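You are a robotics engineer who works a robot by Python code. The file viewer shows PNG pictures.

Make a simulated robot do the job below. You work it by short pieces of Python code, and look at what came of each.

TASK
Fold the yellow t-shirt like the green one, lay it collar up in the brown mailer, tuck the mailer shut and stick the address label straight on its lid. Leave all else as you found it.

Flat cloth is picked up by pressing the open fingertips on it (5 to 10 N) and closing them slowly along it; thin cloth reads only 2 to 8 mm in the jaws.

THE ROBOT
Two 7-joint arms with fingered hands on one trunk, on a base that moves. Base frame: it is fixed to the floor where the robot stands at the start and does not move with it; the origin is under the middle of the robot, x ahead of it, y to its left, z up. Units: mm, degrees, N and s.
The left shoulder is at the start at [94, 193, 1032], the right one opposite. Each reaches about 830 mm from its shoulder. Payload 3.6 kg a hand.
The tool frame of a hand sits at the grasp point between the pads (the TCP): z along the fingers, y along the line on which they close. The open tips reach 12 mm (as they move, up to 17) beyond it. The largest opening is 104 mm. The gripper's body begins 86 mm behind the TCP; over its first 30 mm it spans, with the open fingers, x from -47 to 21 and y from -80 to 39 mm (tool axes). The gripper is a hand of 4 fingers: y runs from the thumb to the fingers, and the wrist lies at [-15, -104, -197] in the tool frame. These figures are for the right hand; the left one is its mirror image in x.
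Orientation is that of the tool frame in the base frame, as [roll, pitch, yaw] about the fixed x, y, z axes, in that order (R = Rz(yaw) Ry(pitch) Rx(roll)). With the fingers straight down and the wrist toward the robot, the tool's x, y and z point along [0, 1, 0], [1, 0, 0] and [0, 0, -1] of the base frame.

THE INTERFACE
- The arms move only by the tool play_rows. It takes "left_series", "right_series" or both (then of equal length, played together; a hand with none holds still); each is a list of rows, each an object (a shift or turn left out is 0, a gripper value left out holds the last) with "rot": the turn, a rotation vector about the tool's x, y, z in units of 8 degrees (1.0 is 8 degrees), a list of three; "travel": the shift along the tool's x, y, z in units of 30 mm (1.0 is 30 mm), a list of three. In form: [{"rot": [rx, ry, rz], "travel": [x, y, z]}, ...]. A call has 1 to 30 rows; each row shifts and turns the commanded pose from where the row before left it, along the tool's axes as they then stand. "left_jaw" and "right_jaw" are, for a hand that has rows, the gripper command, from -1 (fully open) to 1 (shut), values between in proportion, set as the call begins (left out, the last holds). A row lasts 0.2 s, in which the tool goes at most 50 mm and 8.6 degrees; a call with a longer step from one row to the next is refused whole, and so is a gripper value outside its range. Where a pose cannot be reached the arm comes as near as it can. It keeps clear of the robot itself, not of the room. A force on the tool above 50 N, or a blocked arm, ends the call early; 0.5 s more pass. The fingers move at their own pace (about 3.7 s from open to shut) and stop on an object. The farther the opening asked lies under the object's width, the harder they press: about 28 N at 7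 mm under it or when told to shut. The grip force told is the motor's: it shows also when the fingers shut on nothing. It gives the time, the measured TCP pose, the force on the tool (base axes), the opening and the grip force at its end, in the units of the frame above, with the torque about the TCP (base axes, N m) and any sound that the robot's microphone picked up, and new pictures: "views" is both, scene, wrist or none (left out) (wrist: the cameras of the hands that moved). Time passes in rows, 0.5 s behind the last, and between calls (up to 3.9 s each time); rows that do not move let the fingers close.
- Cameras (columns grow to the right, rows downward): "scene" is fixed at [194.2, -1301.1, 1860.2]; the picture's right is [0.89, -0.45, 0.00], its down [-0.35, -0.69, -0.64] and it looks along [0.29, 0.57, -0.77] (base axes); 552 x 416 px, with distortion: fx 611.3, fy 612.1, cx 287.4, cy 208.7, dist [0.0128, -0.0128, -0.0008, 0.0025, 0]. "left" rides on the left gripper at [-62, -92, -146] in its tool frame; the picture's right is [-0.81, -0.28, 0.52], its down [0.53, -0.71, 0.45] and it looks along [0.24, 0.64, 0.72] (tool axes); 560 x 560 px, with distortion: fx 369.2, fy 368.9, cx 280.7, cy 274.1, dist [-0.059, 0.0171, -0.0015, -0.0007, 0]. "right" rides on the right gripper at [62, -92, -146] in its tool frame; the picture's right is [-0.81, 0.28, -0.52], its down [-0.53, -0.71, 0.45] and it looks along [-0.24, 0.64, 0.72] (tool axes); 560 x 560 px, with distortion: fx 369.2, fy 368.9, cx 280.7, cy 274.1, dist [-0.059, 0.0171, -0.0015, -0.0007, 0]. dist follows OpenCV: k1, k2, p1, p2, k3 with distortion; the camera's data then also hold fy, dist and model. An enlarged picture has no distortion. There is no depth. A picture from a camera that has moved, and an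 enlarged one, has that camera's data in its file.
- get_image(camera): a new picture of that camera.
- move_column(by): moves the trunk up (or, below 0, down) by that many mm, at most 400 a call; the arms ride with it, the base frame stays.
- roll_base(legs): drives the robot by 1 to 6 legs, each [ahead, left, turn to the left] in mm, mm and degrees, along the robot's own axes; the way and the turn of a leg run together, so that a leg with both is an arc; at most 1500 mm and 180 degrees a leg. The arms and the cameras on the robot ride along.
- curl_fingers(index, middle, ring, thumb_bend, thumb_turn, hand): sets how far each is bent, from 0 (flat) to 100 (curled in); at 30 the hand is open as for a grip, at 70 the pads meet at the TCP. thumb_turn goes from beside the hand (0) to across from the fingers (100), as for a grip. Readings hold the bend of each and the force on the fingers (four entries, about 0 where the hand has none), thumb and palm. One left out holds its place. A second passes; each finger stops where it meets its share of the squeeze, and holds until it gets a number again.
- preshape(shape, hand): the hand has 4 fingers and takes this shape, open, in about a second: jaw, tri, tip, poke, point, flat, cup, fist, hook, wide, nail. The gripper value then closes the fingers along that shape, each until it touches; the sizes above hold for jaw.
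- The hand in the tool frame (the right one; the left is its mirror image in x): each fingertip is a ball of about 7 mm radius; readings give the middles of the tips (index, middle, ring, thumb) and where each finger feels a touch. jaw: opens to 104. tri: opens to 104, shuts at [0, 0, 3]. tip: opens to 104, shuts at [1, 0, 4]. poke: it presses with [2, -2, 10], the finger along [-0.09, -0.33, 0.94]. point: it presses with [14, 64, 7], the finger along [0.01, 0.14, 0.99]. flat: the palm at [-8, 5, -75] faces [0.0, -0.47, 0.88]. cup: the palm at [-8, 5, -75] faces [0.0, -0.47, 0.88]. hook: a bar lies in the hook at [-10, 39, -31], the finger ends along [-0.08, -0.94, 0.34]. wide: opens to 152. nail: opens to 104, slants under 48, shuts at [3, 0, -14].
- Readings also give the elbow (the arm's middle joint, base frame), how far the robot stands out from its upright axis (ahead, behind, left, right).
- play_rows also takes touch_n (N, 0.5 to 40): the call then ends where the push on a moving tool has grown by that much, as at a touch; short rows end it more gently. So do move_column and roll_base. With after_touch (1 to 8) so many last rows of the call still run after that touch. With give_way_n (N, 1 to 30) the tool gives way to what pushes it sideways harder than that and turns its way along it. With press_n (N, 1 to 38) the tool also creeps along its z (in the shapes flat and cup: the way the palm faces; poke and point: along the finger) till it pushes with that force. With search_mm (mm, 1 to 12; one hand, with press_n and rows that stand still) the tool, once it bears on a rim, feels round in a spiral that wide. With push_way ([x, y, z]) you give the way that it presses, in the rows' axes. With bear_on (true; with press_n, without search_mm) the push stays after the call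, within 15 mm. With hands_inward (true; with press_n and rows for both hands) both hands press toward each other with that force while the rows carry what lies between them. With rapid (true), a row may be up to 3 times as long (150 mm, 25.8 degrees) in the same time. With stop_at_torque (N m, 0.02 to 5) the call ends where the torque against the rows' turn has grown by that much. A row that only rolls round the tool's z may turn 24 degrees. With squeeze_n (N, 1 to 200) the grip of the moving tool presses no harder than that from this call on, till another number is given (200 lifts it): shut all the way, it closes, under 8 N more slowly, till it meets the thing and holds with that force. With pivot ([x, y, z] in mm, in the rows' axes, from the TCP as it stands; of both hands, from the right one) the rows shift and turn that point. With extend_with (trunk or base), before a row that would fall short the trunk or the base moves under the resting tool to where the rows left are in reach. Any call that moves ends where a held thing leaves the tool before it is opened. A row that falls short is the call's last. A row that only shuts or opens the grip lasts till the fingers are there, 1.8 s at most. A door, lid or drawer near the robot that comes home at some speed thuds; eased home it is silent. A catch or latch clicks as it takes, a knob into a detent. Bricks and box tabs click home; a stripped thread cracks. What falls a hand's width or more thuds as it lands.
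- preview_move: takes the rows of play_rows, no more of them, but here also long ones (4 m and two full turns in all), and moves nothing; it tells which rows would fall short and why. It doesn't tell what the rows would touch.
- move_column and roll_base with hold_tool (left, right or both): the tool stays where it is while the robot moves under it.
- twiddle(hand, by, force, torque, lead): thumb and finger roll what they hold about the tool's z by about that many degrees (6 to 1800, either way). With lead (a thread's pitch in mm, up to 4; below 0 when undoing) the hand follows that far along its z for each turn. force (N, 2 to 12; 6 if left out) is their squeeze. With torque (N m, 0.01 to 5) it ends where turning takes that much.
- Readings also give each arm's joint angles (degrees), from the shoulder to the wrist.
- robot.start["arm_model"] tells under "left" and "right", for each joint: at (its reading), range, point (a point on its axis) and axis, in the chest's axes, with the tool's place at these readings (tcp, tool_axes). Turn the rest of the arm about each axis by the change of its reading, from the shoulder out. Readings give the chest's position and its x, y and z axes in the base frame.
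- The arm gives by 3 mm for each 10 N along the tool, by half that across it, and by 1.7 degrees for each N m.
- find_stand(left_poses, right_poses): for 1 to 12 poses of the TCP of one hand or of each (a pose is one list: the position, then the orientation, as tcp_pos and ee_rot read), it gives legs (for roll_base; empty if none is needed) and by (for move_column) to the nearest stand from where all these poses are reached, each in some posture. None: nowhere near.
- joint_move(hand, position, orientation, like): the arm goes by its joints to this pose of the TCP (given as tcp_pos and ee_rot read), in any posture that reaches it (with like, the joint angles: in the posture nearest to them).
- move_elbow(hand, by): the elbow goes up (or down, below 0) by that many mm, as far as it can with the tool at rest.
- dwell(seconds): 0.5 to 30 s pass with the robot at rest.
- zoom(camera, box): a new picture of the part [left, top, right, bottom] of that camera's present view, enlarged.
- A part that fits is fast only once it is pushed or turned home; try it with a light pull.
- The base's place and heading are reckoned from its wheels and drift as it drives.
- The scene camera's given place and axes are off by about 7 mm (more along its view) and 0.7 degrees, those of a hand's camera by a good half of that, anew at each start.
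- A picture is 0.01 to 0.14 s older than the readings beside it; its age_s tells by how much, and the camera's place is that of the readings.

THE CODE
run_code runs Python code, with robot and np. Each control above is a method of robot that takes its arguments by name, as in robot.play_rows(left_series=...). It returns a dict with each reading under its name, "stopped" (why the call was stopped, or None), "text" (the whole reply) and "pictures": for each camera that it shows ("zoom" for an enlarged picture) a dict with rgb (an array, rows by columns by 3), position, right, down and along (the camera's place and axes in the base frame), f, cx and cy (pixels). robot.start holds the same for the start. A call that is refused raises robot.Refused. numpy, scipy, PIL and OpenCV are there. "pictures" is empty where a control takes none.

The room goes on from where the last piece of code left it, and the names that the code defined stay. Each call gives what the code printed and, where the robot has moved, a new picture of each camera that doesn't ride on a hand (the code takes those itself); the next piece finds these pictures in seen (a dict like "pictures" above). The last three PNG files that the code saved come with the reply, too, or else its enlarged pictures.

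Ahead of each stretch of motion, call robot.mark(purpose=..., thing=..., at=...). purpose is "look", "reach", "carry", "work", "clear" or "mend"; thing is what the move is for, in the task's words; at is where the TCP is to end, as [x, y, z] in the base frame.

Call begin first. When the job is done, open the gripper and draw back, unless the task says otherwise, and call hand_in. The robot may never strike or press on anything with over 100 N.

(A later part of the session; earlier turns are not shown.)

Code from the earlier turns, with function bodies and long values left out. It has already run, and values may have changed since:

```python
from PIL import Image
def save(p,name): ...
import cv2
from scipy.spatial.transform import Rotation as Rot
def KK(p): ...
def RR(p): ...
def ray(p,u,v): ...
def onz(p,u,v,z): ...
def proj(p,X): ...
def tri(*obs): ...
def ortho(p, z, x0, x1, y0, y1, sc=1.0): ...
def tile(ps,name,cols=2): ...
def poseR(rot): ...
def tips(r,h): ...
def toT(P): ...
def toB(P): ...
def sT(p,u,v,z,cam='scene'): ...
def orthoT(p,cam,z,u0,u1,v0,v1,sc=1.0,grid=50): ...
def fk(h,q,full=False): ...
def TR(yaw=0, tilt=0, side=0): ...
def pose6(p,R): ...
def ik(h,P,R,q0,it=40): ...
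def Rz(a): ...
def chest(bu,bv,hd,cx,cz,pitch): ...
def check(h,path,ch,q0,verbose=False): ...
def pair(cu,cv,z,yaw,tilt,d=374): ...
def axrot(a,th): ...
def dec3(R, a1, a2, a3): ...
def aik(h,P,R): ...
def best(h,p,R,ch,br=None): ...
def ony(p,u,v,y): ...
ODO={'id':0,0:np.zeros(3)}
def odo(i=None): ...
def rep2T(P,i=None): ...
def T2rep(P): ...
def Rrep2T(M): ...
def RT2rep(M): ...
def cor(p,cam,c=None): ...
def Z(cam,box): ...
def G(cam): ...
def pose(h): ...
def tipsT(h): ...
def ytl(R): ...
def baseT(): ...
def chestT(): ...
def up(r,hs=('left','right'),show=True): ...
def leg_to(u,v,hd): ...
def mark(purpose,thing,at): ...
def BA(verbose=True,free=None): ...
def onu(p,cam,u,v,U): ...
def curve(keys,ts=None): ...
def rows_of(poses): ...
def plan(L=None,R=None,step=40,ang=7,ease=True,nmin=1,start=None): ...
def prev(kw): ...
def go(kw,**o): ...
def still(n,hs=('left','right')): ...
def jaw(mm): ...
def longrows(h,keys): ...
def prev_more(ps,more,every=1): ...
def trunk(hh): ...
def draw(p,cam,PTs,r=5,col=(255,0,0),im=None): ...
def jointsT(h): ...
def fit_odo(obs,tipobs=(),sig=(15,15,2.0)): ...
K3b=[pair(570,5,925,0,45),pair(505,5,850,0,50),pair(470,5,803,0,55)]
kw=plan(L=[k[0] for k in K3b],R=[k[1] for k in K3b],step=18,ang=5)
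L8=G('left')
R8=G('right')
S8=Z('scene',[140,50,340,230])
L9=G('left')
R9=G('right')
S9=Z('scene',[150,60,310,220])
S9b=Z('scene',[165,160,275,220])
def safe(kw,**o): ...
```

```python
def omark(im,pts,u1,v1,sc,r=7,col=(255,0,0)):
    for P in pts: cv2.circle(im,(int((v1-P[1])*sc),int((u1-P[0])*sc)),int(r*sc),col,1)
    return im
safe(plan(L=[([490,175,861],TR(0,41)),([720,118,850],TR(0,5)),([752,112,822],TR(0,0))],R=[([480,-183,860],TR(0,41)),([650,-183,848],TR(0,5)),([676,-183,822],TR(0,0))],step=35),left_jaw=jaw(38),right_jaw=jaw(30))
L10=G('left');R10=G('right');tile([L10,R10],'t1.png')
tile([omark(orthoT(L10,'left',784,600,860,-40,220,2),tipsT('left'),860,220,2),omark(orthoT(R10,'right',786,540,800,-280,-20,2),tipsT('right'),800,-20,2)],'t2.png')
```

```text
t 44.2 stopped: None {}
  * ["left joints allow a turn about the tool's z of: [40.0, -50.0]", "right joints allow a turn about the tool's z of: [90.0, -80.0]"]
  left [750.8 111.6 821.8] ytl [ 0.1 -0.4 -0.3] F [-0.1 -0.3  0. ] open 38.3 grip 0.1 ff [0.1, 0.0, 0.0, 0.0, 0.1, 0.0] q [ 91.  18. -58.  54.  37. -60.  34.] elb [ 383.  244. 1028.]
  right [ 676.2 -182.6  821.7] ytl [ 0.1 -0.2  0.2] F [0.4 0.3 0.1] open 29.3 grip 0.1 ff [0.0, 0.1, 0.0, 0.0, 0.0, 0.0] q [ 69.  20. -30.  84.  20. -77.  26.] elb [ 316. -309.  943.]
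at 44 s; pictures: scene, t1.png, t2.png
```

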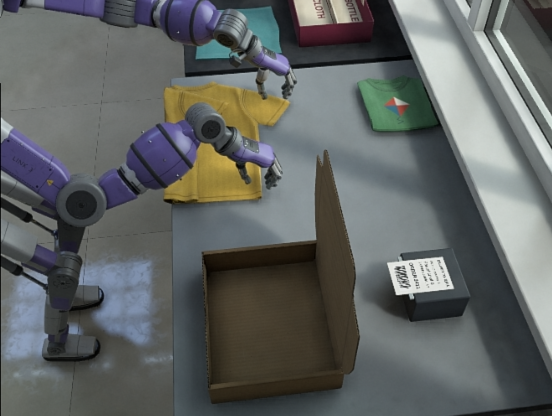

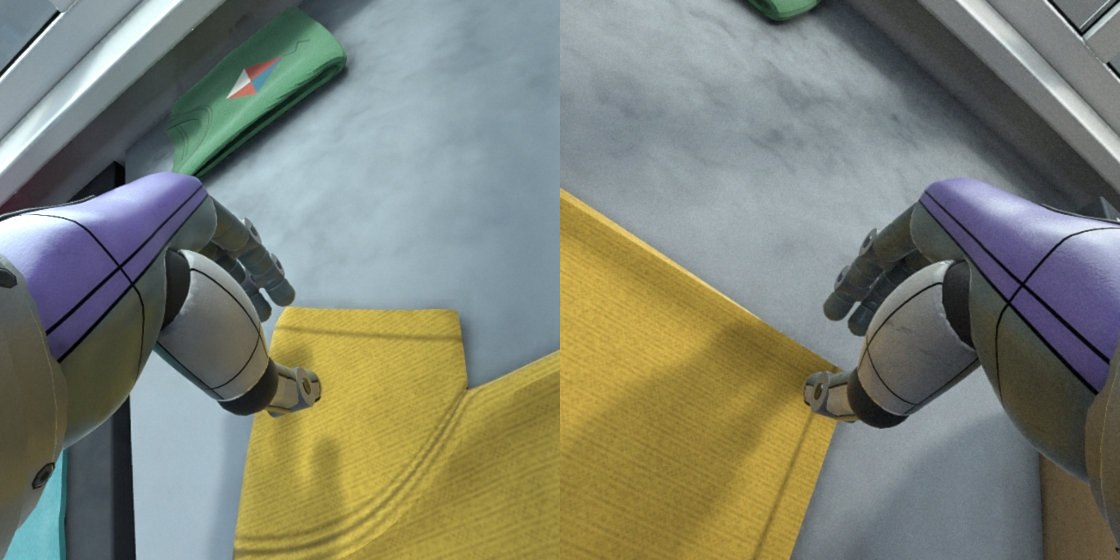

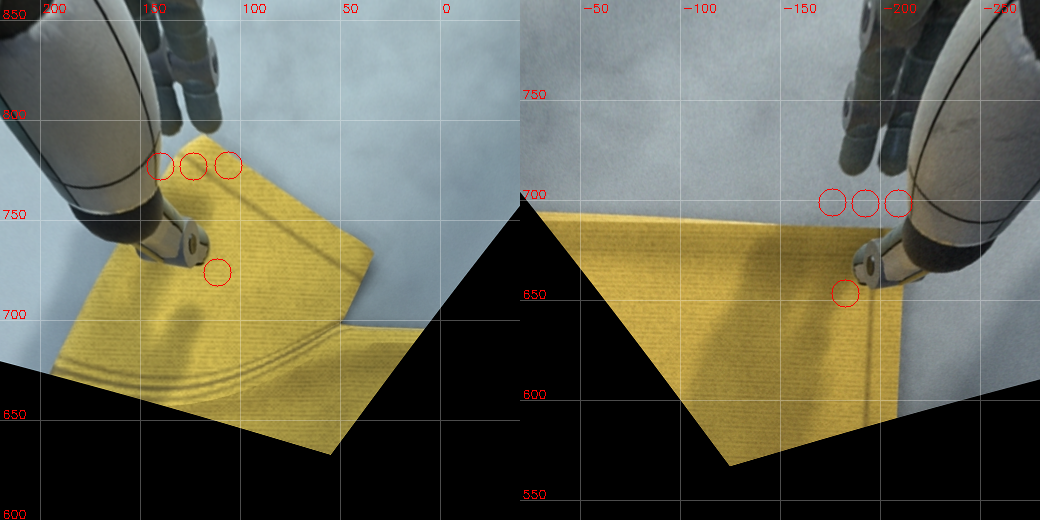

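```python
safe(plan(L=[([754,110,796.5],TR())],R=[([678,-183,796],TR())],step=15))
go(still(5),press_n=7)
def slide(n,dy,tot): return [{'travel':[0,dy/30 if i<n else 0,0],'rot':[0,0,0]} for i in range(tot)]
mark('work','yellow t-shirt',[737,110,793])
go({'left_series':slide(7,-2.5,9),'right_series':slide(6,-2.4,9)},press_n=7,left_jaw=1,right_jaw=1)
for h in('left','right'): print(tipsT(h))
L11=G('left');R11=G('right');tile([L11,R11,Z('left',[220,270,400,450]),Z('right',[160,270,340,450])],'t1.png')
S11=Z('scene',[150,60,310,220]);save(S11,'t2.png')
```

```text
t 45.1 stopped: None {}
  * ["left joints allow a turn about the tool's z of: [30.0, -40.0]", "right joints allow a turn about the tool's z of: [90.0, -80.0]"]
  left [754.7 110.7 796.6] ytl [0.2 0.1 0.2] F [-0.2  0.   0.4] open 38.3 grip 0.0 ff [0.0, 0.1, 0.0, 0.0, 0.1, 0.0] q [ 90.  16. -58.  50.  35. -56.  33.] elb [ 383.  232. 1021.]
  right [ 677.3 -183.5  795.9] ytl [-0.  -0.1  0.2] F [0.6 0.1 0.4] open 29.3 grip 0.2 ff [0.0, 0.1, 0.0, 0.0, 0.0, 0.1] q [ 67.  20. -30.  81.  19. -73.  26.] elb [ 310. -305.  936.]
t 46.6 stopped: None {}
  * ['left_mean force: [-0.07, 0.63, 4.99]', 'right_mean force: [0.13, -0.1, 5.12]', "left joints allow a turn about the tool's z of: [30.0, -40.0]", "right joints allow a turn about the tool's z of: [90.0, -80.0]"]
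  left [755.3 110.7 793.1] ytl [0.2 0.6 0.1] F [-0.6  1.1  8.2] open 37.4 grip 0.0 ff [0.1, 0.0, 0.0, 0.0, 0.0, 0.1] q [ 90.  15. -58.  48.  35. -54.  33.] elb [ 382.  230. 1020.]
  right [ 677.4 -183.3  792.9] ytl [ 0.1 -0.   0.2] F [-0.1 -0.3  8. ] open 30.4 grip 0.1 ff [0.1, 0.1, 0.1, 0.0, 0.1, 0.1] q [ 67.  20. -30.  80.  18. -72.  25.] elb [ 310. -304.  936.]
t 49.0 stopped: None {}
  * ['left_mean force: [0.53, -0.1, 7.52]', 'right_mean force: [0.86, 0.04, 7.64]', "left joints allow a turn about the tool's z of: [40.0, -50.0]", "right joints allow a turn about the tool's z of: [100.0, -90.0]"]
  left [737.4 109.5 793.3] ytl [ 0.1  0.5 -0. ] F [-1.  -1.1  7. ] open 0.0 grip 28.1 ff [0.1, 0.1, 0.0, 0.0, 0.0, 0.0] q [ 87.  19. -58.  58.  33. -58.  37.] elb [ 372.  249. 1009.]
  right [ 663.2 -183.3  793.3] ytl [0.1 0.2 0.2] F [-0.   0.3  6.4] open 0.0 grip 28.3 ff [0.0, 0.0, 0.0, 0.0, 0.1, 0.0] q [ 64.  21. -30.  85.  18. -73.  27.] elb [ 299. -311.  929.]
[[741.7 100.5 787.7]
 [741.3 117.4 790.2]
 [737.6 137.3 793. ]
 [730.7 110.2 791.2]]
[[ 666.4 -177.2  789.2]
 [ 665.6 -194.3  789.3]
 [ 662.1 -209.9  793.6]
 [ 655.5 -184.2  790.7]]
at 50 s; pictures: scene, t1.png, t2.png
```

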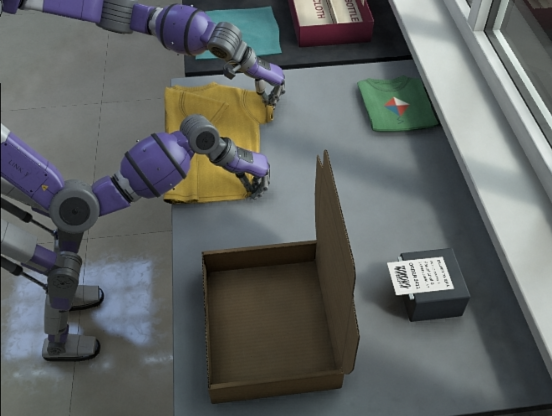

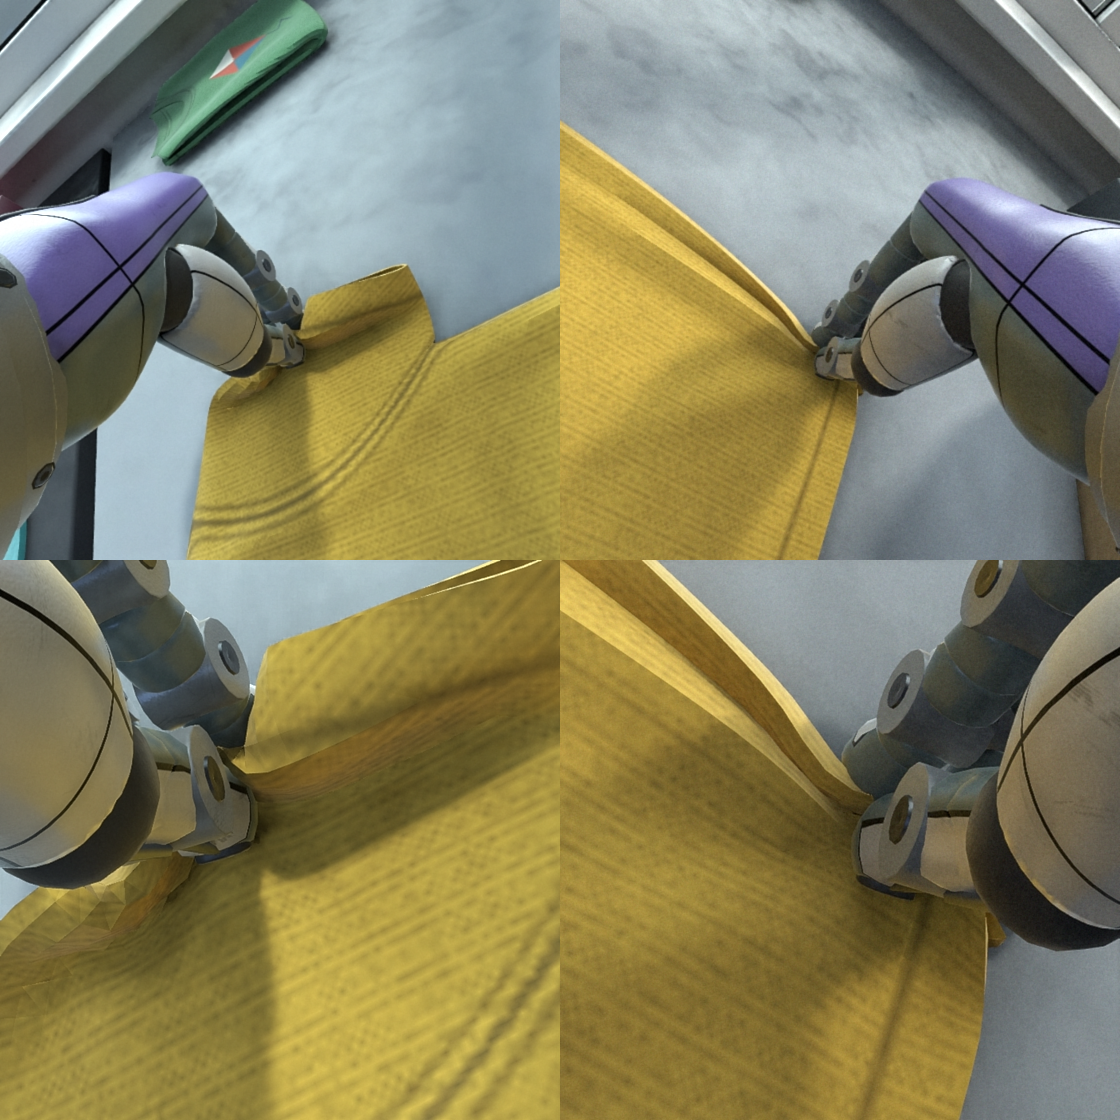

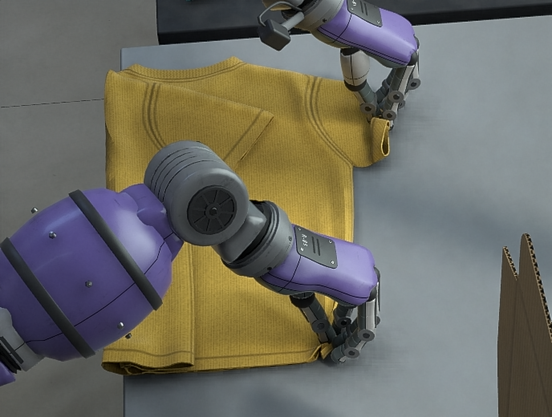

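```python
mark('work','yellow t-shirt',[522,110,818])
safe(plan(L=[([716,110,852],TR(0,5)),([635,110,897],TR(0,18))],R=[([656,-183,818],TR(0,5)),([628,-183,838],TR(0,18))],step=18))
L11=G('left');R11=G('right');tile([L11,R11],'t1.png')
S11=Z('scene',[150,50,310,220]);save(S11,'t2.png')
```

```text
t 52.1 stopped: None {}
  * ["left joints allow a turn about the tool's z of: [210.0, -60.0]", "right joints allow a turn about the tool's z of: [190.0, -220.0]"]
  left [635.9 111.2 894. ] ytl [ 0.1 17.5  0.4] F [-0.3  0.2 -0.3] open 0.0 grip 27.7 ff [0.0, 0.0, 0.1, 0.1, 0.0, 0.0] q [ 76.  39. -56. 111.  15. -74.  59.] elb [305. 351. 994.]
  right [ 628.  -182.9  834.2] ytl [-0.3 17.9 -0.3] F [ 0.7  0.5 -0.3] open 0.0 grip 28.1 ff [0.0, 0.1, 0.1, 0.0, 0.0, 0.1] q [ 50.  27. -27. 109.   4. -67.  36.] elb [ 235. -341.  900.]
at 52 s; pictures: scene, t1.png, t2.png
```

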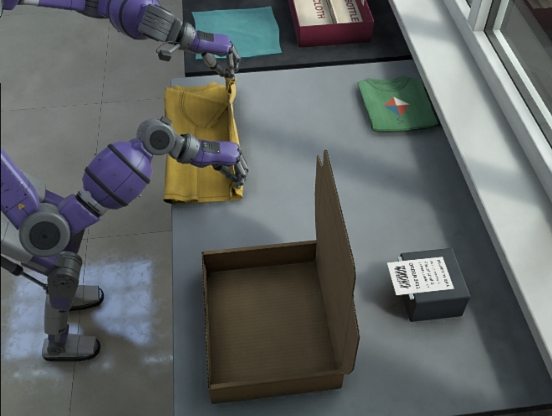

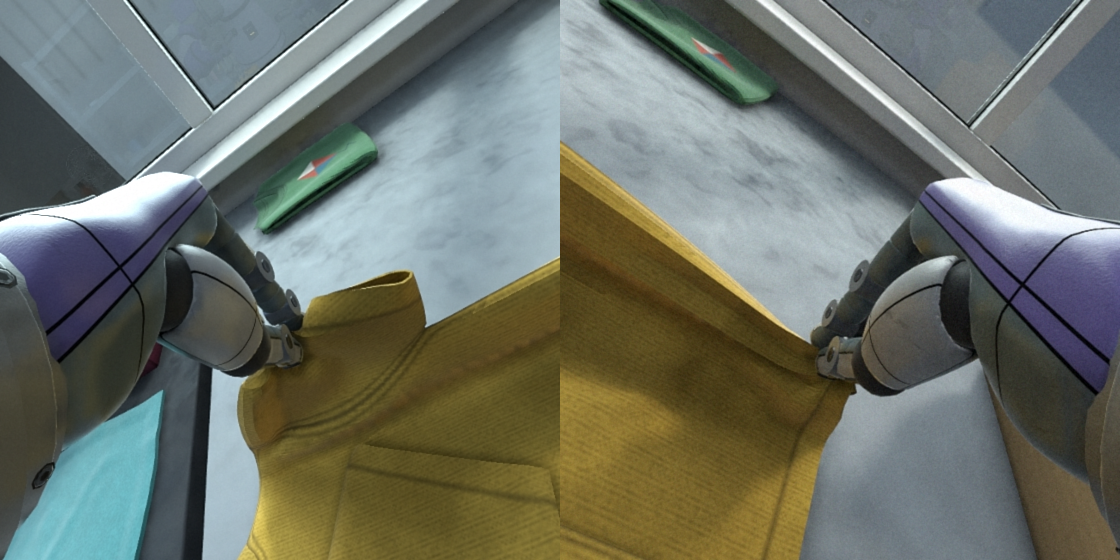

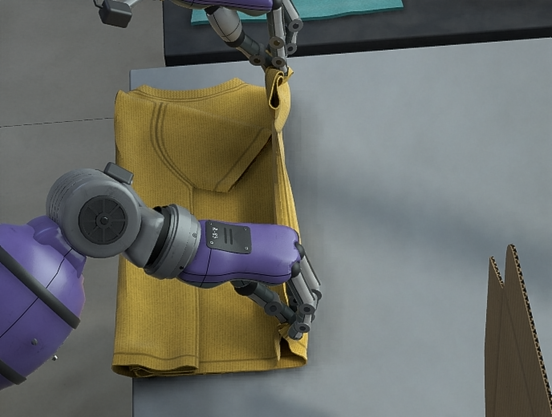

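```python
safe(plan(L=[([562,110,866],TR(0,32)),([520,110,819],TR(0,40))],R=[([602,-183,828],TR(0,32)),([586,-183,817],TR(0,40))],step=18))
L11=G('left');R11=G('right');tile([L11,R11],'t1.png')
S11=Z('scene',[150,60,290,220]);save(S11,'t2.png')
Image.fromarray(orthoT(S11,'scene',790,400,760,-280,300,1.6)).save('o1.png')
```

```text
t 54.3 stopped: None {}
  * ["left joints allow a turn about the tool's z of: [110.0, -140.0]", "right joints allow a turn about the tool's z of: [50.0, -100.0]"]
  left [519.6 110.1 818.2] ytl [-0.2 40.2  0. ] F [-0.   0.6 -0.1] open 0.0 grip 28.3 ff [0.0, 0.1, 0.0, 0.1, 0.0, 0.0] q [ 46.  47. -64. 125. -42. -67.  88.] elb [185. 384. 940.]
  right [ 586.6 -183.2  816.9] ytl [ 0.3 40.2 -0.1] F [ 1.   0.1 -0.3] open 0.0 grip 27.7 ff [0.0, 0.0, 0.1, 0.1, 0.0, 0.1] q [ 27.  24. -22. 114. -28. -38.  51.] elb [ 125. -331.  867.]
at 55 s; pictures: scene, t1.png, t2.png, o1.png
```

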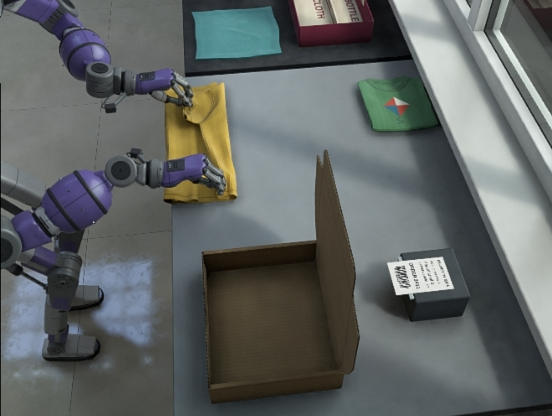

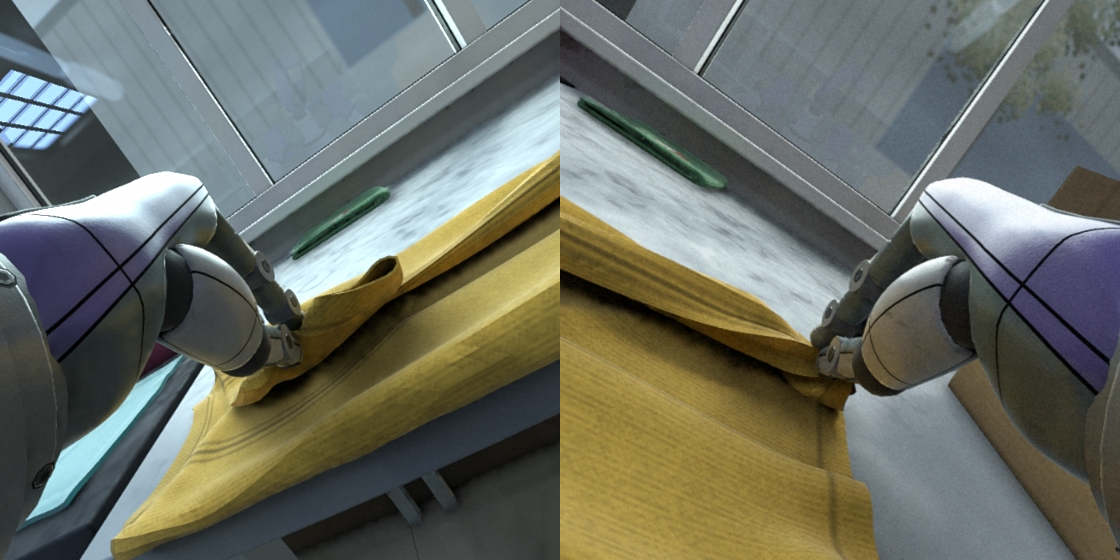

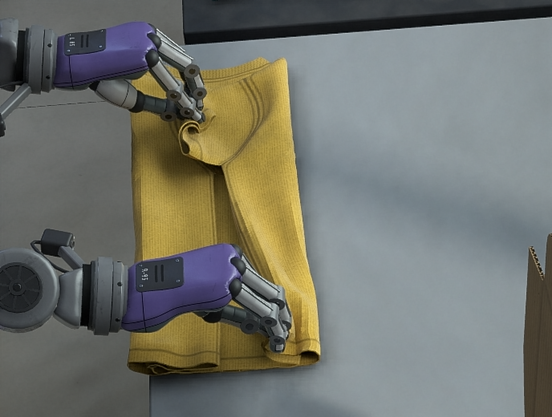

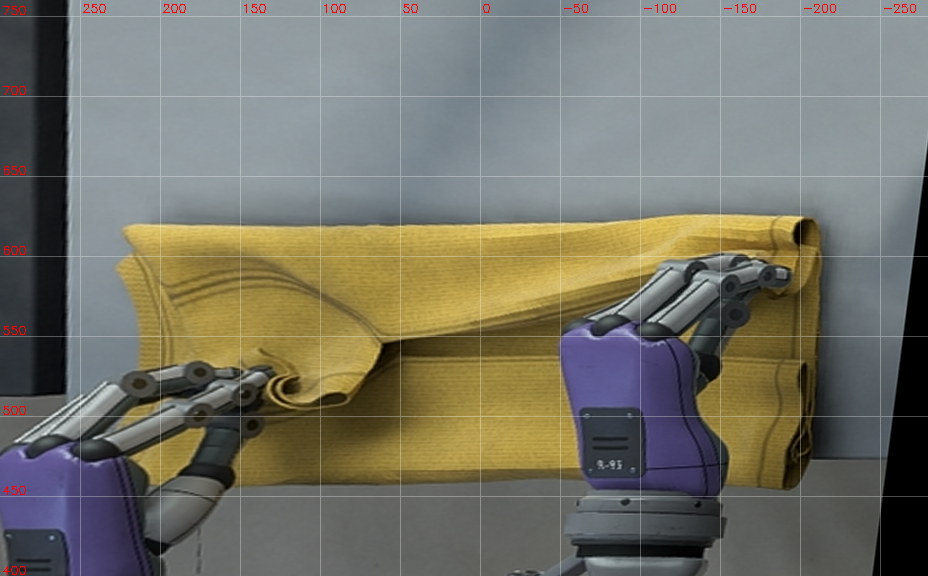

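```python
safe(plan(L=[([520,110,816],TR(0,42))],R=[([573,-183,811],TR(0,42))],step=8))
mark('clear','yellow t-shirt',[470,110,860])
go(still(3),left_jaw=jaw(26),right_jaw=jaw(26))
safe(plan(L=[([488,110,824],TR(0,42)),([470,110,862],TR(0,40))],R=[([542,-183,820],TR(0,42)),([520,-175,865],TR(0,38))],step=16))
L11=G('left');R11=G('right');tile([L11,R11],'t1.png')
S11=Z('scene',[150,60,290,220]);save(S11,'t2.png')
Image.fromarray(orthoT(S11,'scene',790,400,760,-280,300,1.6)).save('o1.png')
```

```text
t 55.4 stopped: None {}
  * ["left joints allow a turn about the tool's z of: [120.0, -150.0]", "right joints allow a turn about the tool's z of: [40.0, -100.0]"]
  left [520.2 109.9 816.6] ytl [ 0.5 41.9 -0.4] F [-0.5  0.7 -0.3] open 0.0 grip 28.3 ff [0.0, 0.1, 0.0, 0.0, 0.1, 0.0] q [ 45.  47. -64. 123. -46. -67.  89.] elb [183. 381. 936.]
  right [ 572.2 -182.9  811. ] ytl [-0.3 41.9  0.1] F [ 0.6  0.  -0.5] open 0.0 grip 28.0 ff [0.0, 0.0, 0.1, 0.0, 0.1, 0.0] q [ 23.  22. -20. 115. -34. -35.  53.] elb [ 102. -321.  862.]
t 56.9 stopped: None {}
  * ['left_mean force: [-0.14, 0.92, -0.27]', 'right_mean force: [0.49, -0.53, -0.3]', "left joints allow a turn about the tool's z of: [120.0, -150.0]", "right joints allow a turn about the tool's z of: [40.0, -100.0]"]
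  left [520.2 109.9 816.6] ytl [ 0.4 41.9 -0.4] F [-0.5  0.9 -0.3] open 26.4 grip 0.0 ff [0.0, 0.0, 0.0, 0.1, 0.0, 0.0] q [ 45.  47. -64. 123. -46. -67.  89.] elb [183. 381. 936.]
  right [ 572.6 -182.8  810.6] ytl [-0.3 41.9  0.1] F [ 0.6 -0.4 -0.3] open 25.2 grip 0.0 ff [0.0, 0.0, 0.0, 0.0, 0.1, 0.0] q [ 23.  22. -20. 115. -34. -35.  53.] elb [ 102. -321.  862.]
t 58.6 stopped: None {}
  * ["left joints allow a turn about the tool's z of: [310.0, -120.0]", "right joints allow a turn about the tool's z of: [40.0, -310.0]"]
  left [470.1 110.1 861.6] ytl [-0.7 40.   0.5] F [-0.5  1.1 -0.1] open 26.4 grip 0.1 ff [0.0, 0.0, 0.0, 0.0, 0.0, 0.0] q [ 43.  51. -65. 139. -43. -75.  82.] elb [169. 399. 950.]
  right [ 519.8 -174.6  865.4] ytl [ 0.1 37.9  0.3] F [ 0.8 -0.2 -0.3] open 25.5 grip 0.1 ff [0.1, 0.0, 0.0, 0.0, 0.0, 0.0] q [ 20.  28. -22. 134. -24. -52.  46.] elb [  89. -351.  875.]
at 59 s; pictures: scene, t1.png, t2.png, o1.png
```

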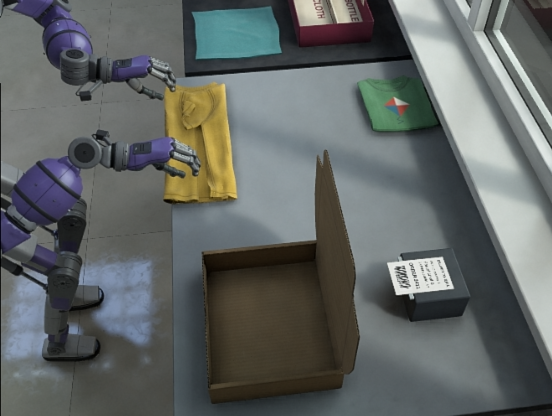

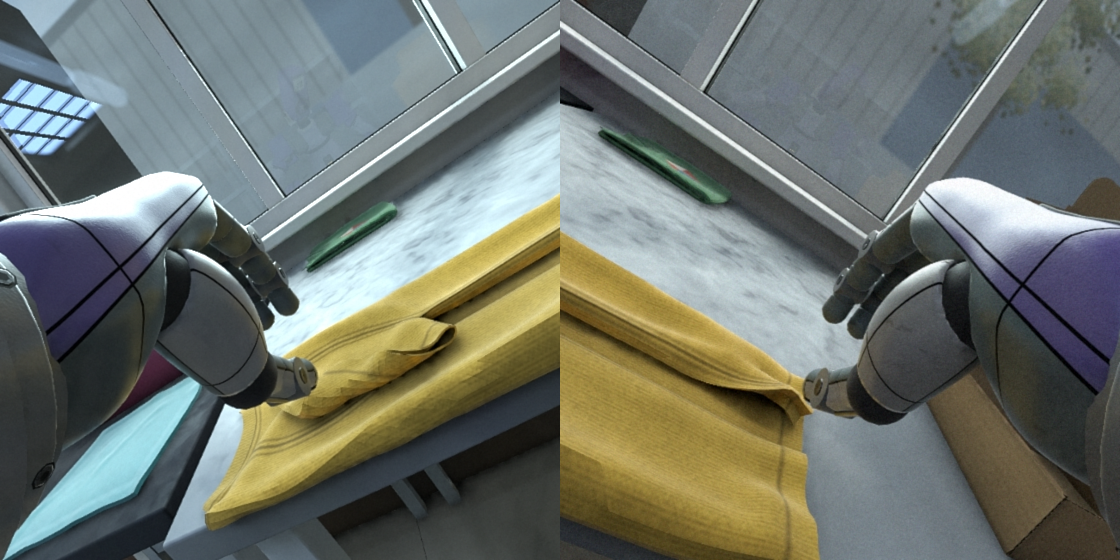

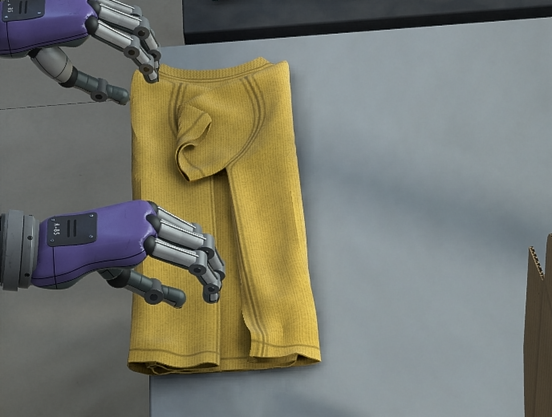

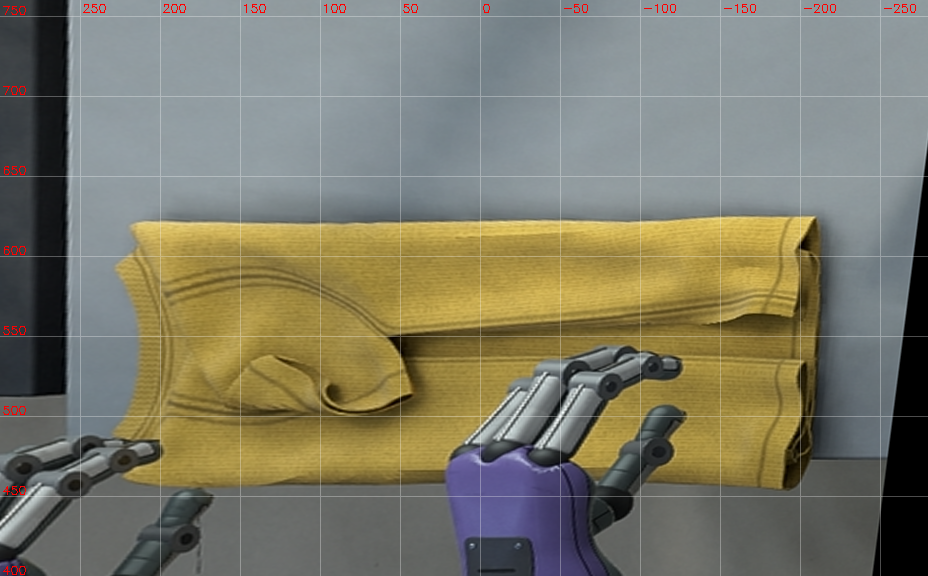

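```python
N1=Z('left',[260,270,480,450]);N2=Z('scene',[165,75,240,135]);N3=Z('right',[100,300,280,480])
tile([N1,N2,N3,Z('scene',[160,165,245,215])],'t1.png')
```

```text
at 59 s; pictures: t1.png
```

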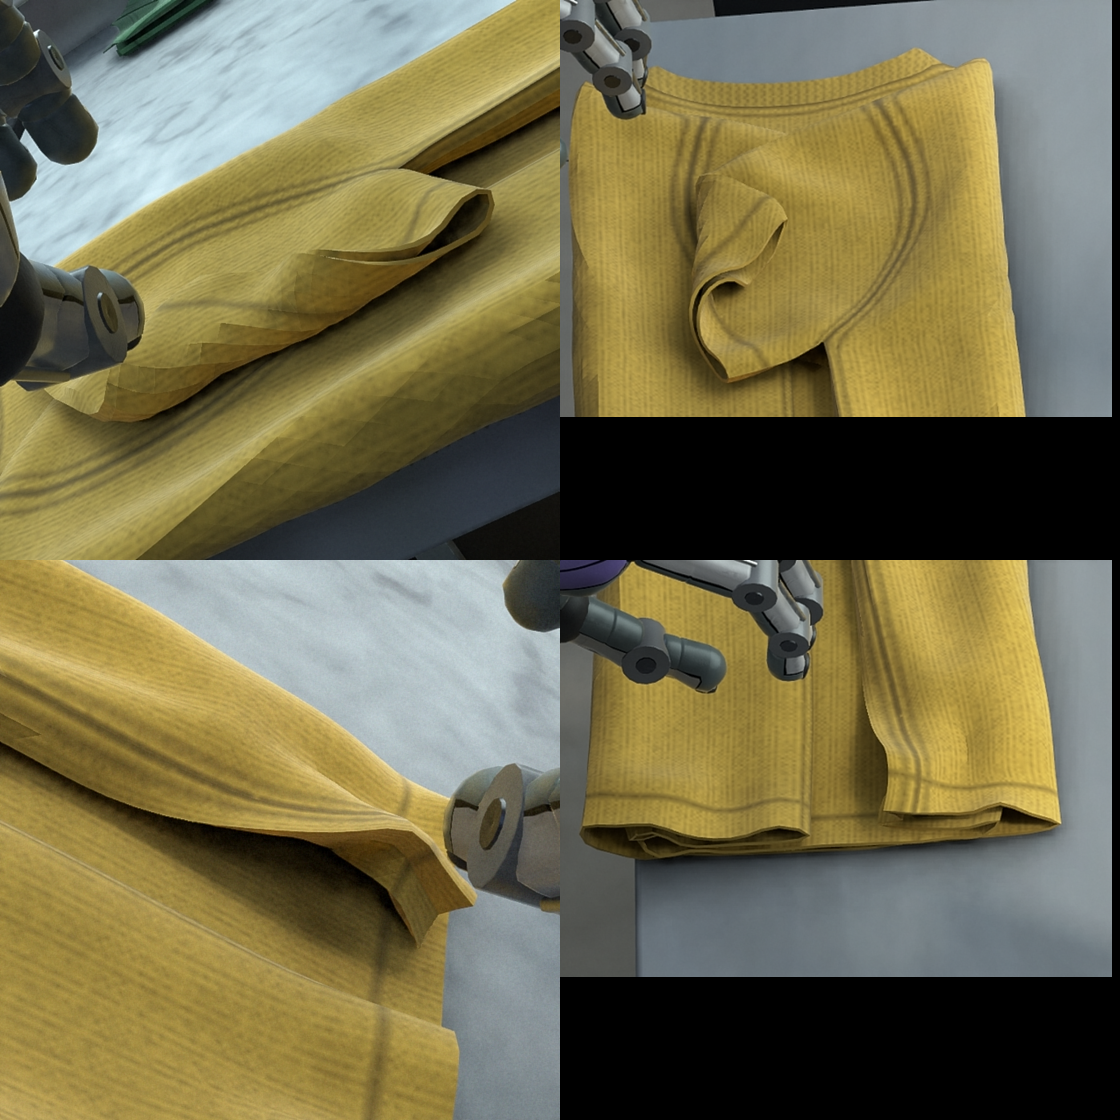

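```python
def Rx(a): return Rot.from_euler('x',a,degrees=True).as_matrix()
def op3(yl,tl,yr,tr):
    L=[([606,214,793],TR(yl)),([606,150,920],Rx(tl*.2)@TR(yl)),([606,10,1005],Rx(tl*.45)@TR(yl)),([606,-130,925],Rx(tl*.8)@TR(yl)),([606,-195,825],Rx(tl)@TR(yl))]
    R=[([486,220,793],TR(yr)),([486,155,920],Rx(tr*.2)@TR(yr)),([486,10,1010],Rx(tr*.45)@TR(yr)),([486,-135,925],Rx(tr*.8)@TR(yr)),([486,-200,825],Rx(tr)@TR(yr))]
    return L,R
print(Rx(40)@TR(90),TR(90,40))
for bu,bv in ((34,-21),(50,-80),(70,-110),(90,-110),(90,-60),(120,-80)):
  ch=chest(bu,bv,0,*trunk(130))
  for yl in (-90,-70):
    Lp,Rp=op3(yl,35,85,40)
    print(bu,bv,yl,[int(best('left',*k,ch,-1)[0]) for k in Lp],[int(best('right',*k,ch,-1)[0]) for k in Rp],
     'op4',[int(best('left',[465,-50,790],TR(-20,t),ch,-1)[0]) for t in(60,80)],[int(best('right',[465,-170,790],TR(20,t),ch,-1)[0]) for t in(60,80)],
     'lift',[int(best('left',[520,-50,1040],TR(-20,t),ch,-1)[0]) for t in(30,60)],[int(best('right',[520,-170,1040],TR(20,t),ch,-1)[0]) for t in(30,60)])
```

```text
[[-1.   0.   0. ]
 [ 0.   0.8  0.6]
 [ 0.   0.6 -0.8]] [[-1.   0.   0. ]
 [ 0.   0.8  0.6]
 [ 0.   0.6 -0.8]]
34 -21 -90 [44, 44, 38, 6, -99] [17, 36, 33, 40, 37] op4 [38, 41] [33, 25] lift [7, 5] [0, -99]
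34 -21 -70 [56, 53, 42, 15, -99] [17, 36, 33, 40, 37] op4 [38, 41] [33, 25] lift [7, 5] [0, -99]
50 -80 -90 [41, 42, 37, 24, -99] [5, 26, 32, 33, 43] op4 [33, 37] [31, 32] lift [-99, -99] [-99, -99]
50 -80 -70 [52, 52, 42, 29, 7] [5, 26, 32, 33, 43] op4 [33, 37] [31, 32] lift [-99, -99] [-99, -99]
70 -110 -90 [39, 41, 37, 32, 12] [0, 21, 30, 28, 46] op4 [30, 36] [30, 36] lift [-99, -99] [-99, -99]
70 -110 -70 [51, 51, 41, 36, 17] [0, 21, 30, 28, 46] op4 [30, 36] [30, 36] lift [-99, -99] [-99, -99]
90 -110 -90 [41, 43, 38, 34, 16] [1, 21, 26, 23, 42] op4 [29, 35] [29, 35] lift [-99, -99] [-99, -99]
90 -110 -70 [52, 48, 41, 37, 20] [1, 21, 26, 23, 42] op4 [29, 35] [29, 35] lift [-99, -99] [-99, -99]
90 -60 -90 [46, 45, 38, 26, 2] [12, 30, 22, 25, 43] op4 [31, 40] [28, 31] lift [-99, -99] [-99, -99]
90 -60 -70 [57, 44, 41, 29, 9] [12, 30, 22, 25, 43] op4 [31, 40] [28, 31] lift [-99, -99] [-99, -99]
120 -80 -90 [47, 46, 38, 32, 13] [9, 27, 17, 18, 38] op4 [28, 38] [26, 34] lift [-99, -99] [-99, -99]
120 -80 -70 [55, 38, 36, 34, 16] [9, 27, 17, 18, 38] op4 [28, 38] [26, 34] lift [-99, -99] [-99, -99]
at 59 s; pictures: none, as the robot has not moved
```

```python
mark('reach','yellow t-shirt',[606,214,793])
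up(robot.roll_base(legs=[leg_to(80,-72,0)]));print(baseT())
ODO[3]=ODO[2].copy();ODO['id']=3
Lk=[([560,150,900],TR(-30,18)),([604,210,862],TR(-70,2)),([606,214,835],TR(-78))]
Rk=[([570,-70,885],TR(35,18)),([500,170,862],TR(78,2)),([486,218,835],TR(85))]
kw=plan(L=Lk,R=Rk,step=40,ang=7);prev(kw)
Lp,Rp=op3(-78,35,85,40)
prev_more(plan.last,{'left':Lp,'right':Rp})
```

```text
t 60.0 stopped: None {}
  left [515.5  61.2 861.3] ytl [-0.6 40.1  0.5] F [-0.4  0.8 -0.1] open 26.4 grip 0.0 ff [0.1, 0.1, 0.0, 0.0, 0.0, 0.0] q [ 43.  51. -65. 139. -43. -75.  82.] elb [214. 350. 950.]
  right [ 565.9 -223.5  865.2] ytl [ 0.2 37.9  0.3] F [ 0.8 -0.1 -0.4] open 25.5 grip 0.1 ff [0.1, 0.0, 0.0, 0.0, 0.0, 0.0] q [ 20.  28. -22. 134. -24. -52.  46.] elb [ 135. -401.  875.]
(array([ 77.5, -70. ]), np.float64(-0.03160615766759989))
preview 14 rows: every row is in reach
left fingertips at the last pose, as now bent (base frame): [[640.0, -17.0, 831.0], [657.0, -20.0, 831.0], [674.0, -21.0, 834.0], [650.0, 23.0, 832.0]]
right fingertips at the last pose, as now bent (base frame): [[538.0, 65.0, 831.0], [553.0, 58.0, 831.0], [569.0, 51.0, 835.0], [527.0, 25.0, 832.0]]
preview 19 rows: every row is in reach
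left fingertips at the last pose, as now bent (base frame): [[512.0, -399.0, 810.0], [529.0, -402.0, 811.0], [545.0, -406.0, 816.0], [520.0, -367.0, 834.0]]
right fingertips at the last pose, as now bent (base frame): [[405.0, -334.0, 835.0], [420.0, -340.0, 834.0], [435.0, -349.0, 836.0], [397.0, -365.0, 809.0]]
at 60 s; pictures: scene
```

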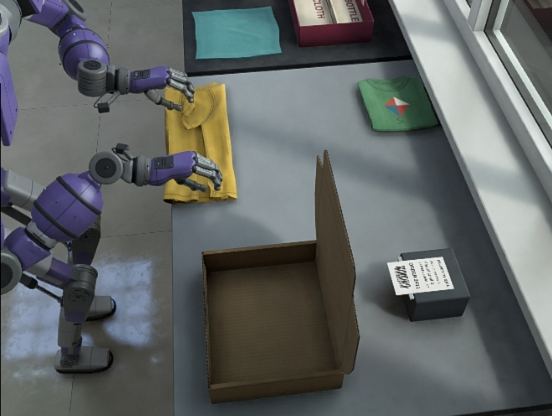

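```python
go(kw,left_jaw=jaw(32),right_jaw=jaw(32))
L12=G('left');R12=G('right');tile([L12,R12],'t1.png')
tp=np.vstack([tipsT('left'),tipsT('right')])
tile([omark(orthoT(L12,'left',786,430,680,80,300,2.4),tp,680,300,2.4),omark(orthoT(R12,'right',786,430,680,80,300,2.4),tp,680,300,2.4)],'t2.png')
```

```text
t 63.2 stopped: None {}
  * ["left joints allow a turn about the tool's z of: [110.0, -60.0]", "right joints allow a turn about the tool's z of: [70.0, -30.0]"]
  left [605.2 213.9 834.4] ytl [-78.    0.2  -0.1] F [-0.1  0.1  0. ] open 31.3 grip 0.1 ff [0.0, 0.0, 0.0, 0.0, 0.1, 0.0] q [ 88.  58. -66.  78. 110. -68. -70.] elb [ 317.  374. 1070.]
  right [485.4 217.6 834.8] ytl [85.2 -0.2 -0.2] F [ 0.2 -0.   0.3] open 30.4 grip 0.1 ff [0.0, 0.0, 0.1, 0.1, 0.0, 0.0] q [ 90. -13. -78.  72.  61. -60.  -6.] elb [ 415. -166. 1015.]
at 63 s; pictures: scene, t1.png, t2.png
```

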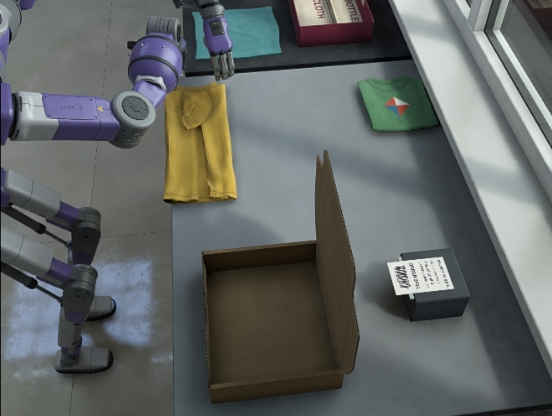

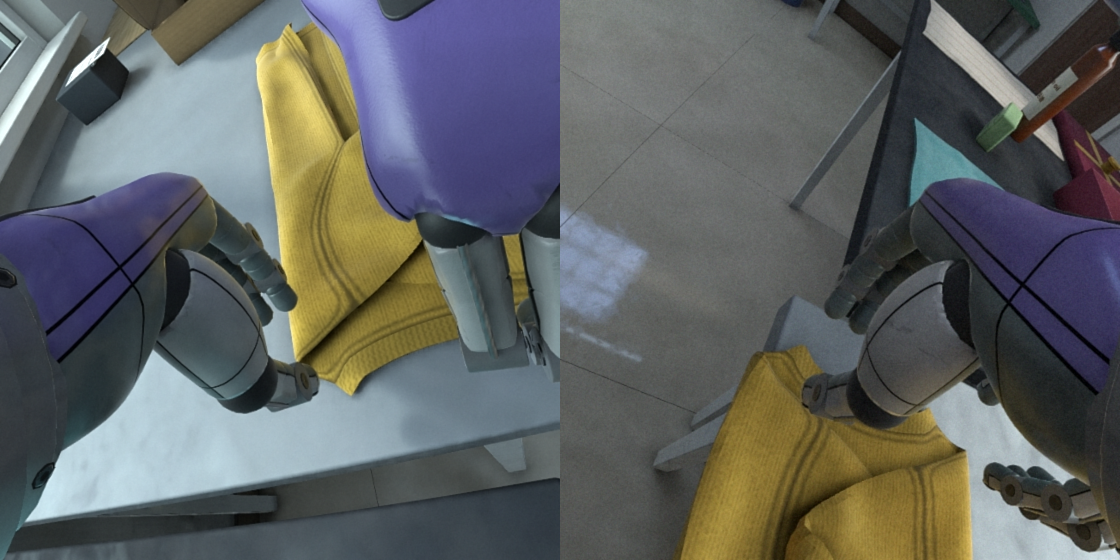

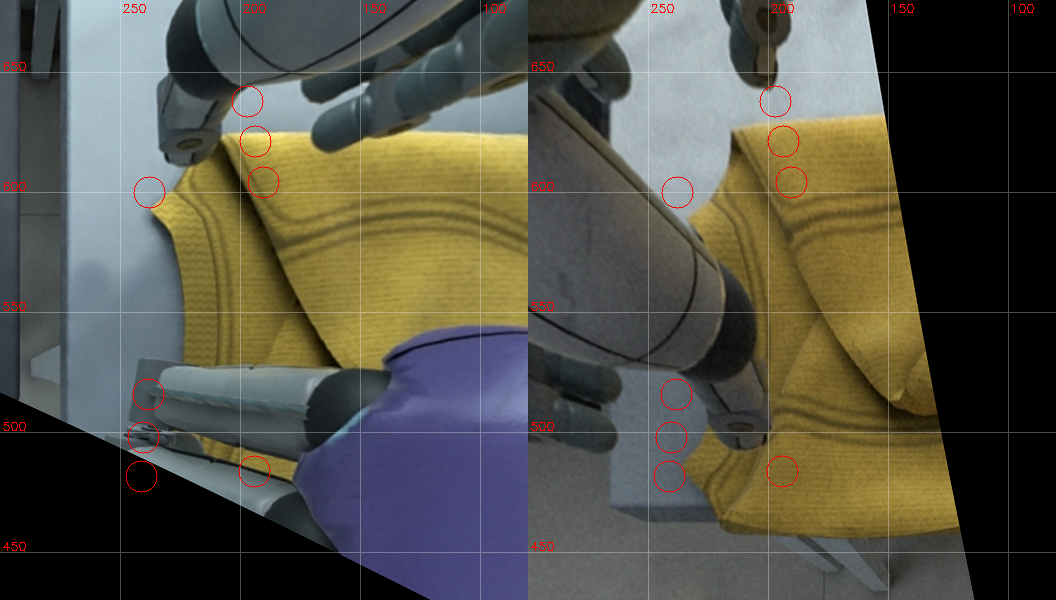

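```python
safe(plan(L=[([608,208,797.5],TR(-78))],R=[([487,218,797.5],TR(85))],step=15))
go(still(5),press_n=7)
mark('work','yellow t-shirt',[608,208,794])
go(still(8),press_n=7,left_jaw=1,right_jaw=1)
for h in('left','right'): print(tipsT(h))
L13=G('left');R13=G('right');tile([L13,R13,Z('left',[220,270,400,450]),Z('right',[160,270,340,450])],'t1.png')
S13=Z('scene',[150,50,290,220]);save(S13,'t2.png')
```

```text
t 64.3 stopped: None {}
  * ["left joints allow a turn about the tool's z of: [110.0, -50.0]", "right joints allow a turn about the tool's z of: [70.0, -30.0]"]
  left [608.2 208.6 798. ] ytl [-77.9  -0.3  -0. ] F [0.3 0.2 0.4] open 31.3 grip 0.0 ff [0.0, 0.0, 0.0, 0.0, 0.0, 0.0] q [ 85.  56. -67.  74. 109. -65. -73.] elb [ 322.  365. 1055.]
  right [487.3 217.8 797.9] ytl [85.1 -0.1 -0.1] F [0.4 0.3 0. ] open 30.4 grip 0.0 ff [0.1, 0.0, 0.0, 0.1, 0.0, 0.0] q [ 90. -13. -85.  68.  64. -53.  -7.] elb [ 414. -165. 1014.]
t 65.9 stopped: None {}
  * ['left_mean force: [0.35, 0.23, 4.49]', 'right_mean force: [-0.03, -0.61, 5.95]', "left joints allow a turn about the tool's z of: [110.0, -50.0]", "right joints allow a turn about the tool's z of: [70.0, -30.0]"]
  left [609.3 207.2 794.3] ytl [-77.8   0.1   0.2] F [0.1 0.6 7.2] open 31.9 grip 0.0 ff [0.0, 0.1, 0.1, 0.1, 0.0, 0.0] q [ 85.  55. -66.  73. 109. -65. -74.] elb [ 323.  362. 1052.]
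  right [486.7 218.6 794.8] ytl [84.7  0.2  0.3] F [ 0.1 -1.5  8.6] open 31.9 grip 0.0 ff [0.0, 0.0, 0.0, 0.0, 0.0, 0.0] q [ 90. -13. -85.  67.  64. -52.  -8.] elb [ 413. -164. 1011.]
t 70.0 stopped: None {}
  * ['left_mean force: [0.56, -0.11, 7.21]', 'right_mean force: [-1.11, -0.98, 6.93]', "left joints allow a turn about the tool's z of: [110.0, -50.0]", "right joints allow a turn about the tool's z of: [70.0, -30.0]"]
  left [608.8 207.7 794.3] ytl [-77.8  -0.1   0.2] F [0.9 0.2 6.7] open 0.0 grip 28.0 ff [0.1, 0.0, 0.0, 0.0, 0.0, 0.1] q [ 85.  55. -67.  74. 109. -65. -74.] elb [ 323.  363. 1052.]
  right [486.4 218.8 793.1] ytl [84.7  0.5  0.2] F [-0.8 -1.3  6.9] open 0.0 grip 27.7 ff [0.0, 0.0, 0.0, 0.0, 0.1, 0.0] q [ 89. -13. -85.  67.  64. -52.  -8.] elb [ 412. -165. 1010.]
[[603.5 203.3 789.9]
 [620.8 211.7 791.4]
 [636.  215.2 794.2]
 [606.7 216.4 790. ]]
[[480.5 219.1 790.3]
 [497.3 216.8 789.8]
 [514.5 215.7 792.2]
 [488.  217.1 791.3]]
at 73 s; pictures: scene, t1.png, t2.png
```

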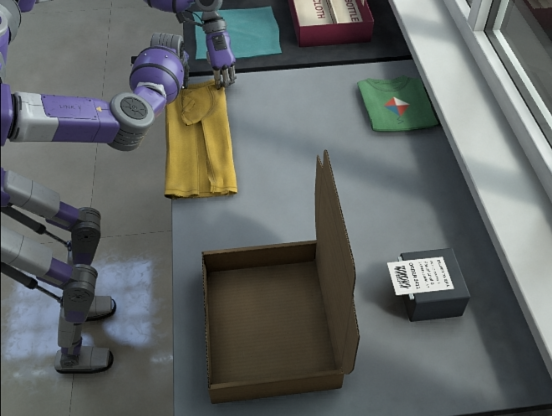

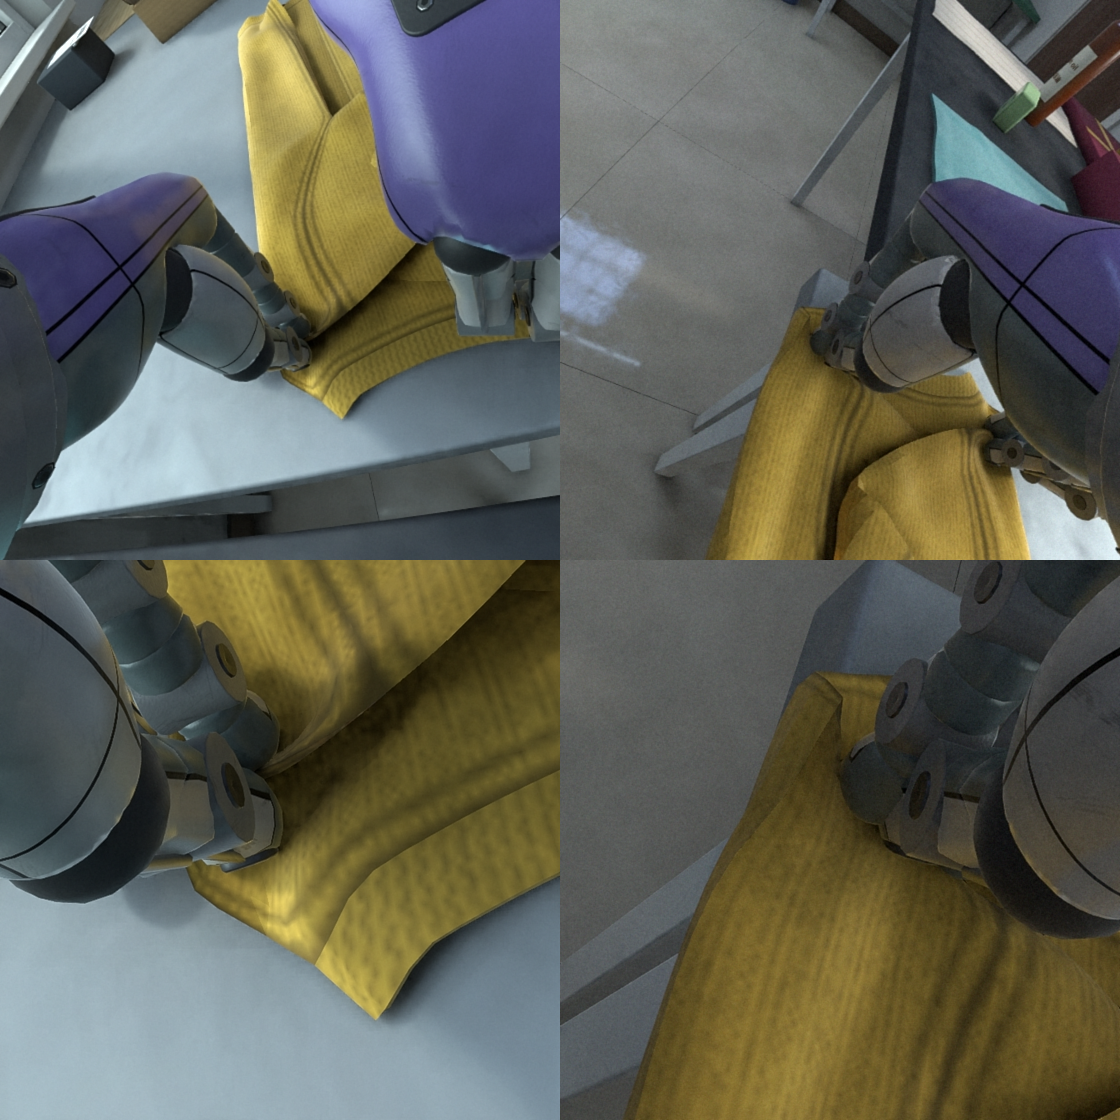

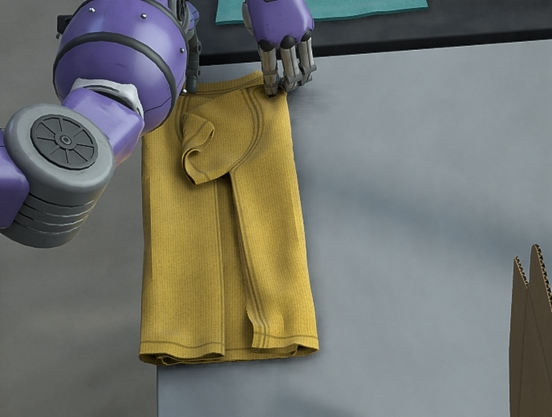

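```python
mark('work','yellow t-shirt',[608,-190,825])
safe(plan(L=[([608.5,204,828],TR(-78))],R=[([486.5,214,828],TR(85))],step=12))
for h in('left','right'): print(tipsT(h))
L13=G('left');R13=G('right');tile([L13,R13,Z('left',[220,270,400,450]),Z('right',[160,270,340,450])],'t1.png')
S13=Z('scene',[150,50,260,140]);save(S13,'t2.png')
```

```text
t 74.2 stopped: None {}
  * ["left joints allow a turn about the tool's z of: [110.0, -50.0]", "right joints allow a turn about the tool's z of: [70.0, -30.0]"]
  left [608.2 204.9 823.8] ytl [-77.9  -0.3   0.1] F [-0.1  0.1  0.2] open 0.0 grip 28.4 ff [0.1, 0.1, 0.1, 0.1, 0.0, 0.0] q [ 87.  57. -66.  77. 108. -67. -69.] elb [ 321.  369. 1064.]
  right [486.9 213.6 824.9] ytl [85.2 -0.4  0.1] F [0.4 0.4 0. ] open 0.0 grip 22.6 ff [0.0, 0.1, 0.0, 0.1, 0.0, 0.0] q [ 95. -11. -87.  71.  68. -53.  -4.] elb [ 427. -172. 1036.]
[[602.7 199.4 818.8]
 [618.8 210.4 821.8]
 [635.4 212.3 823.7]
 [606.5 214.2 820. ]]
[[480.3 216.8 820.4]
 [498.2 213.3 820.5]
 [514.4 212.6 824.7]
 [487.7 210.3 822.7]]
at 75 s; pictures: scene, t1.png, t2.png
```

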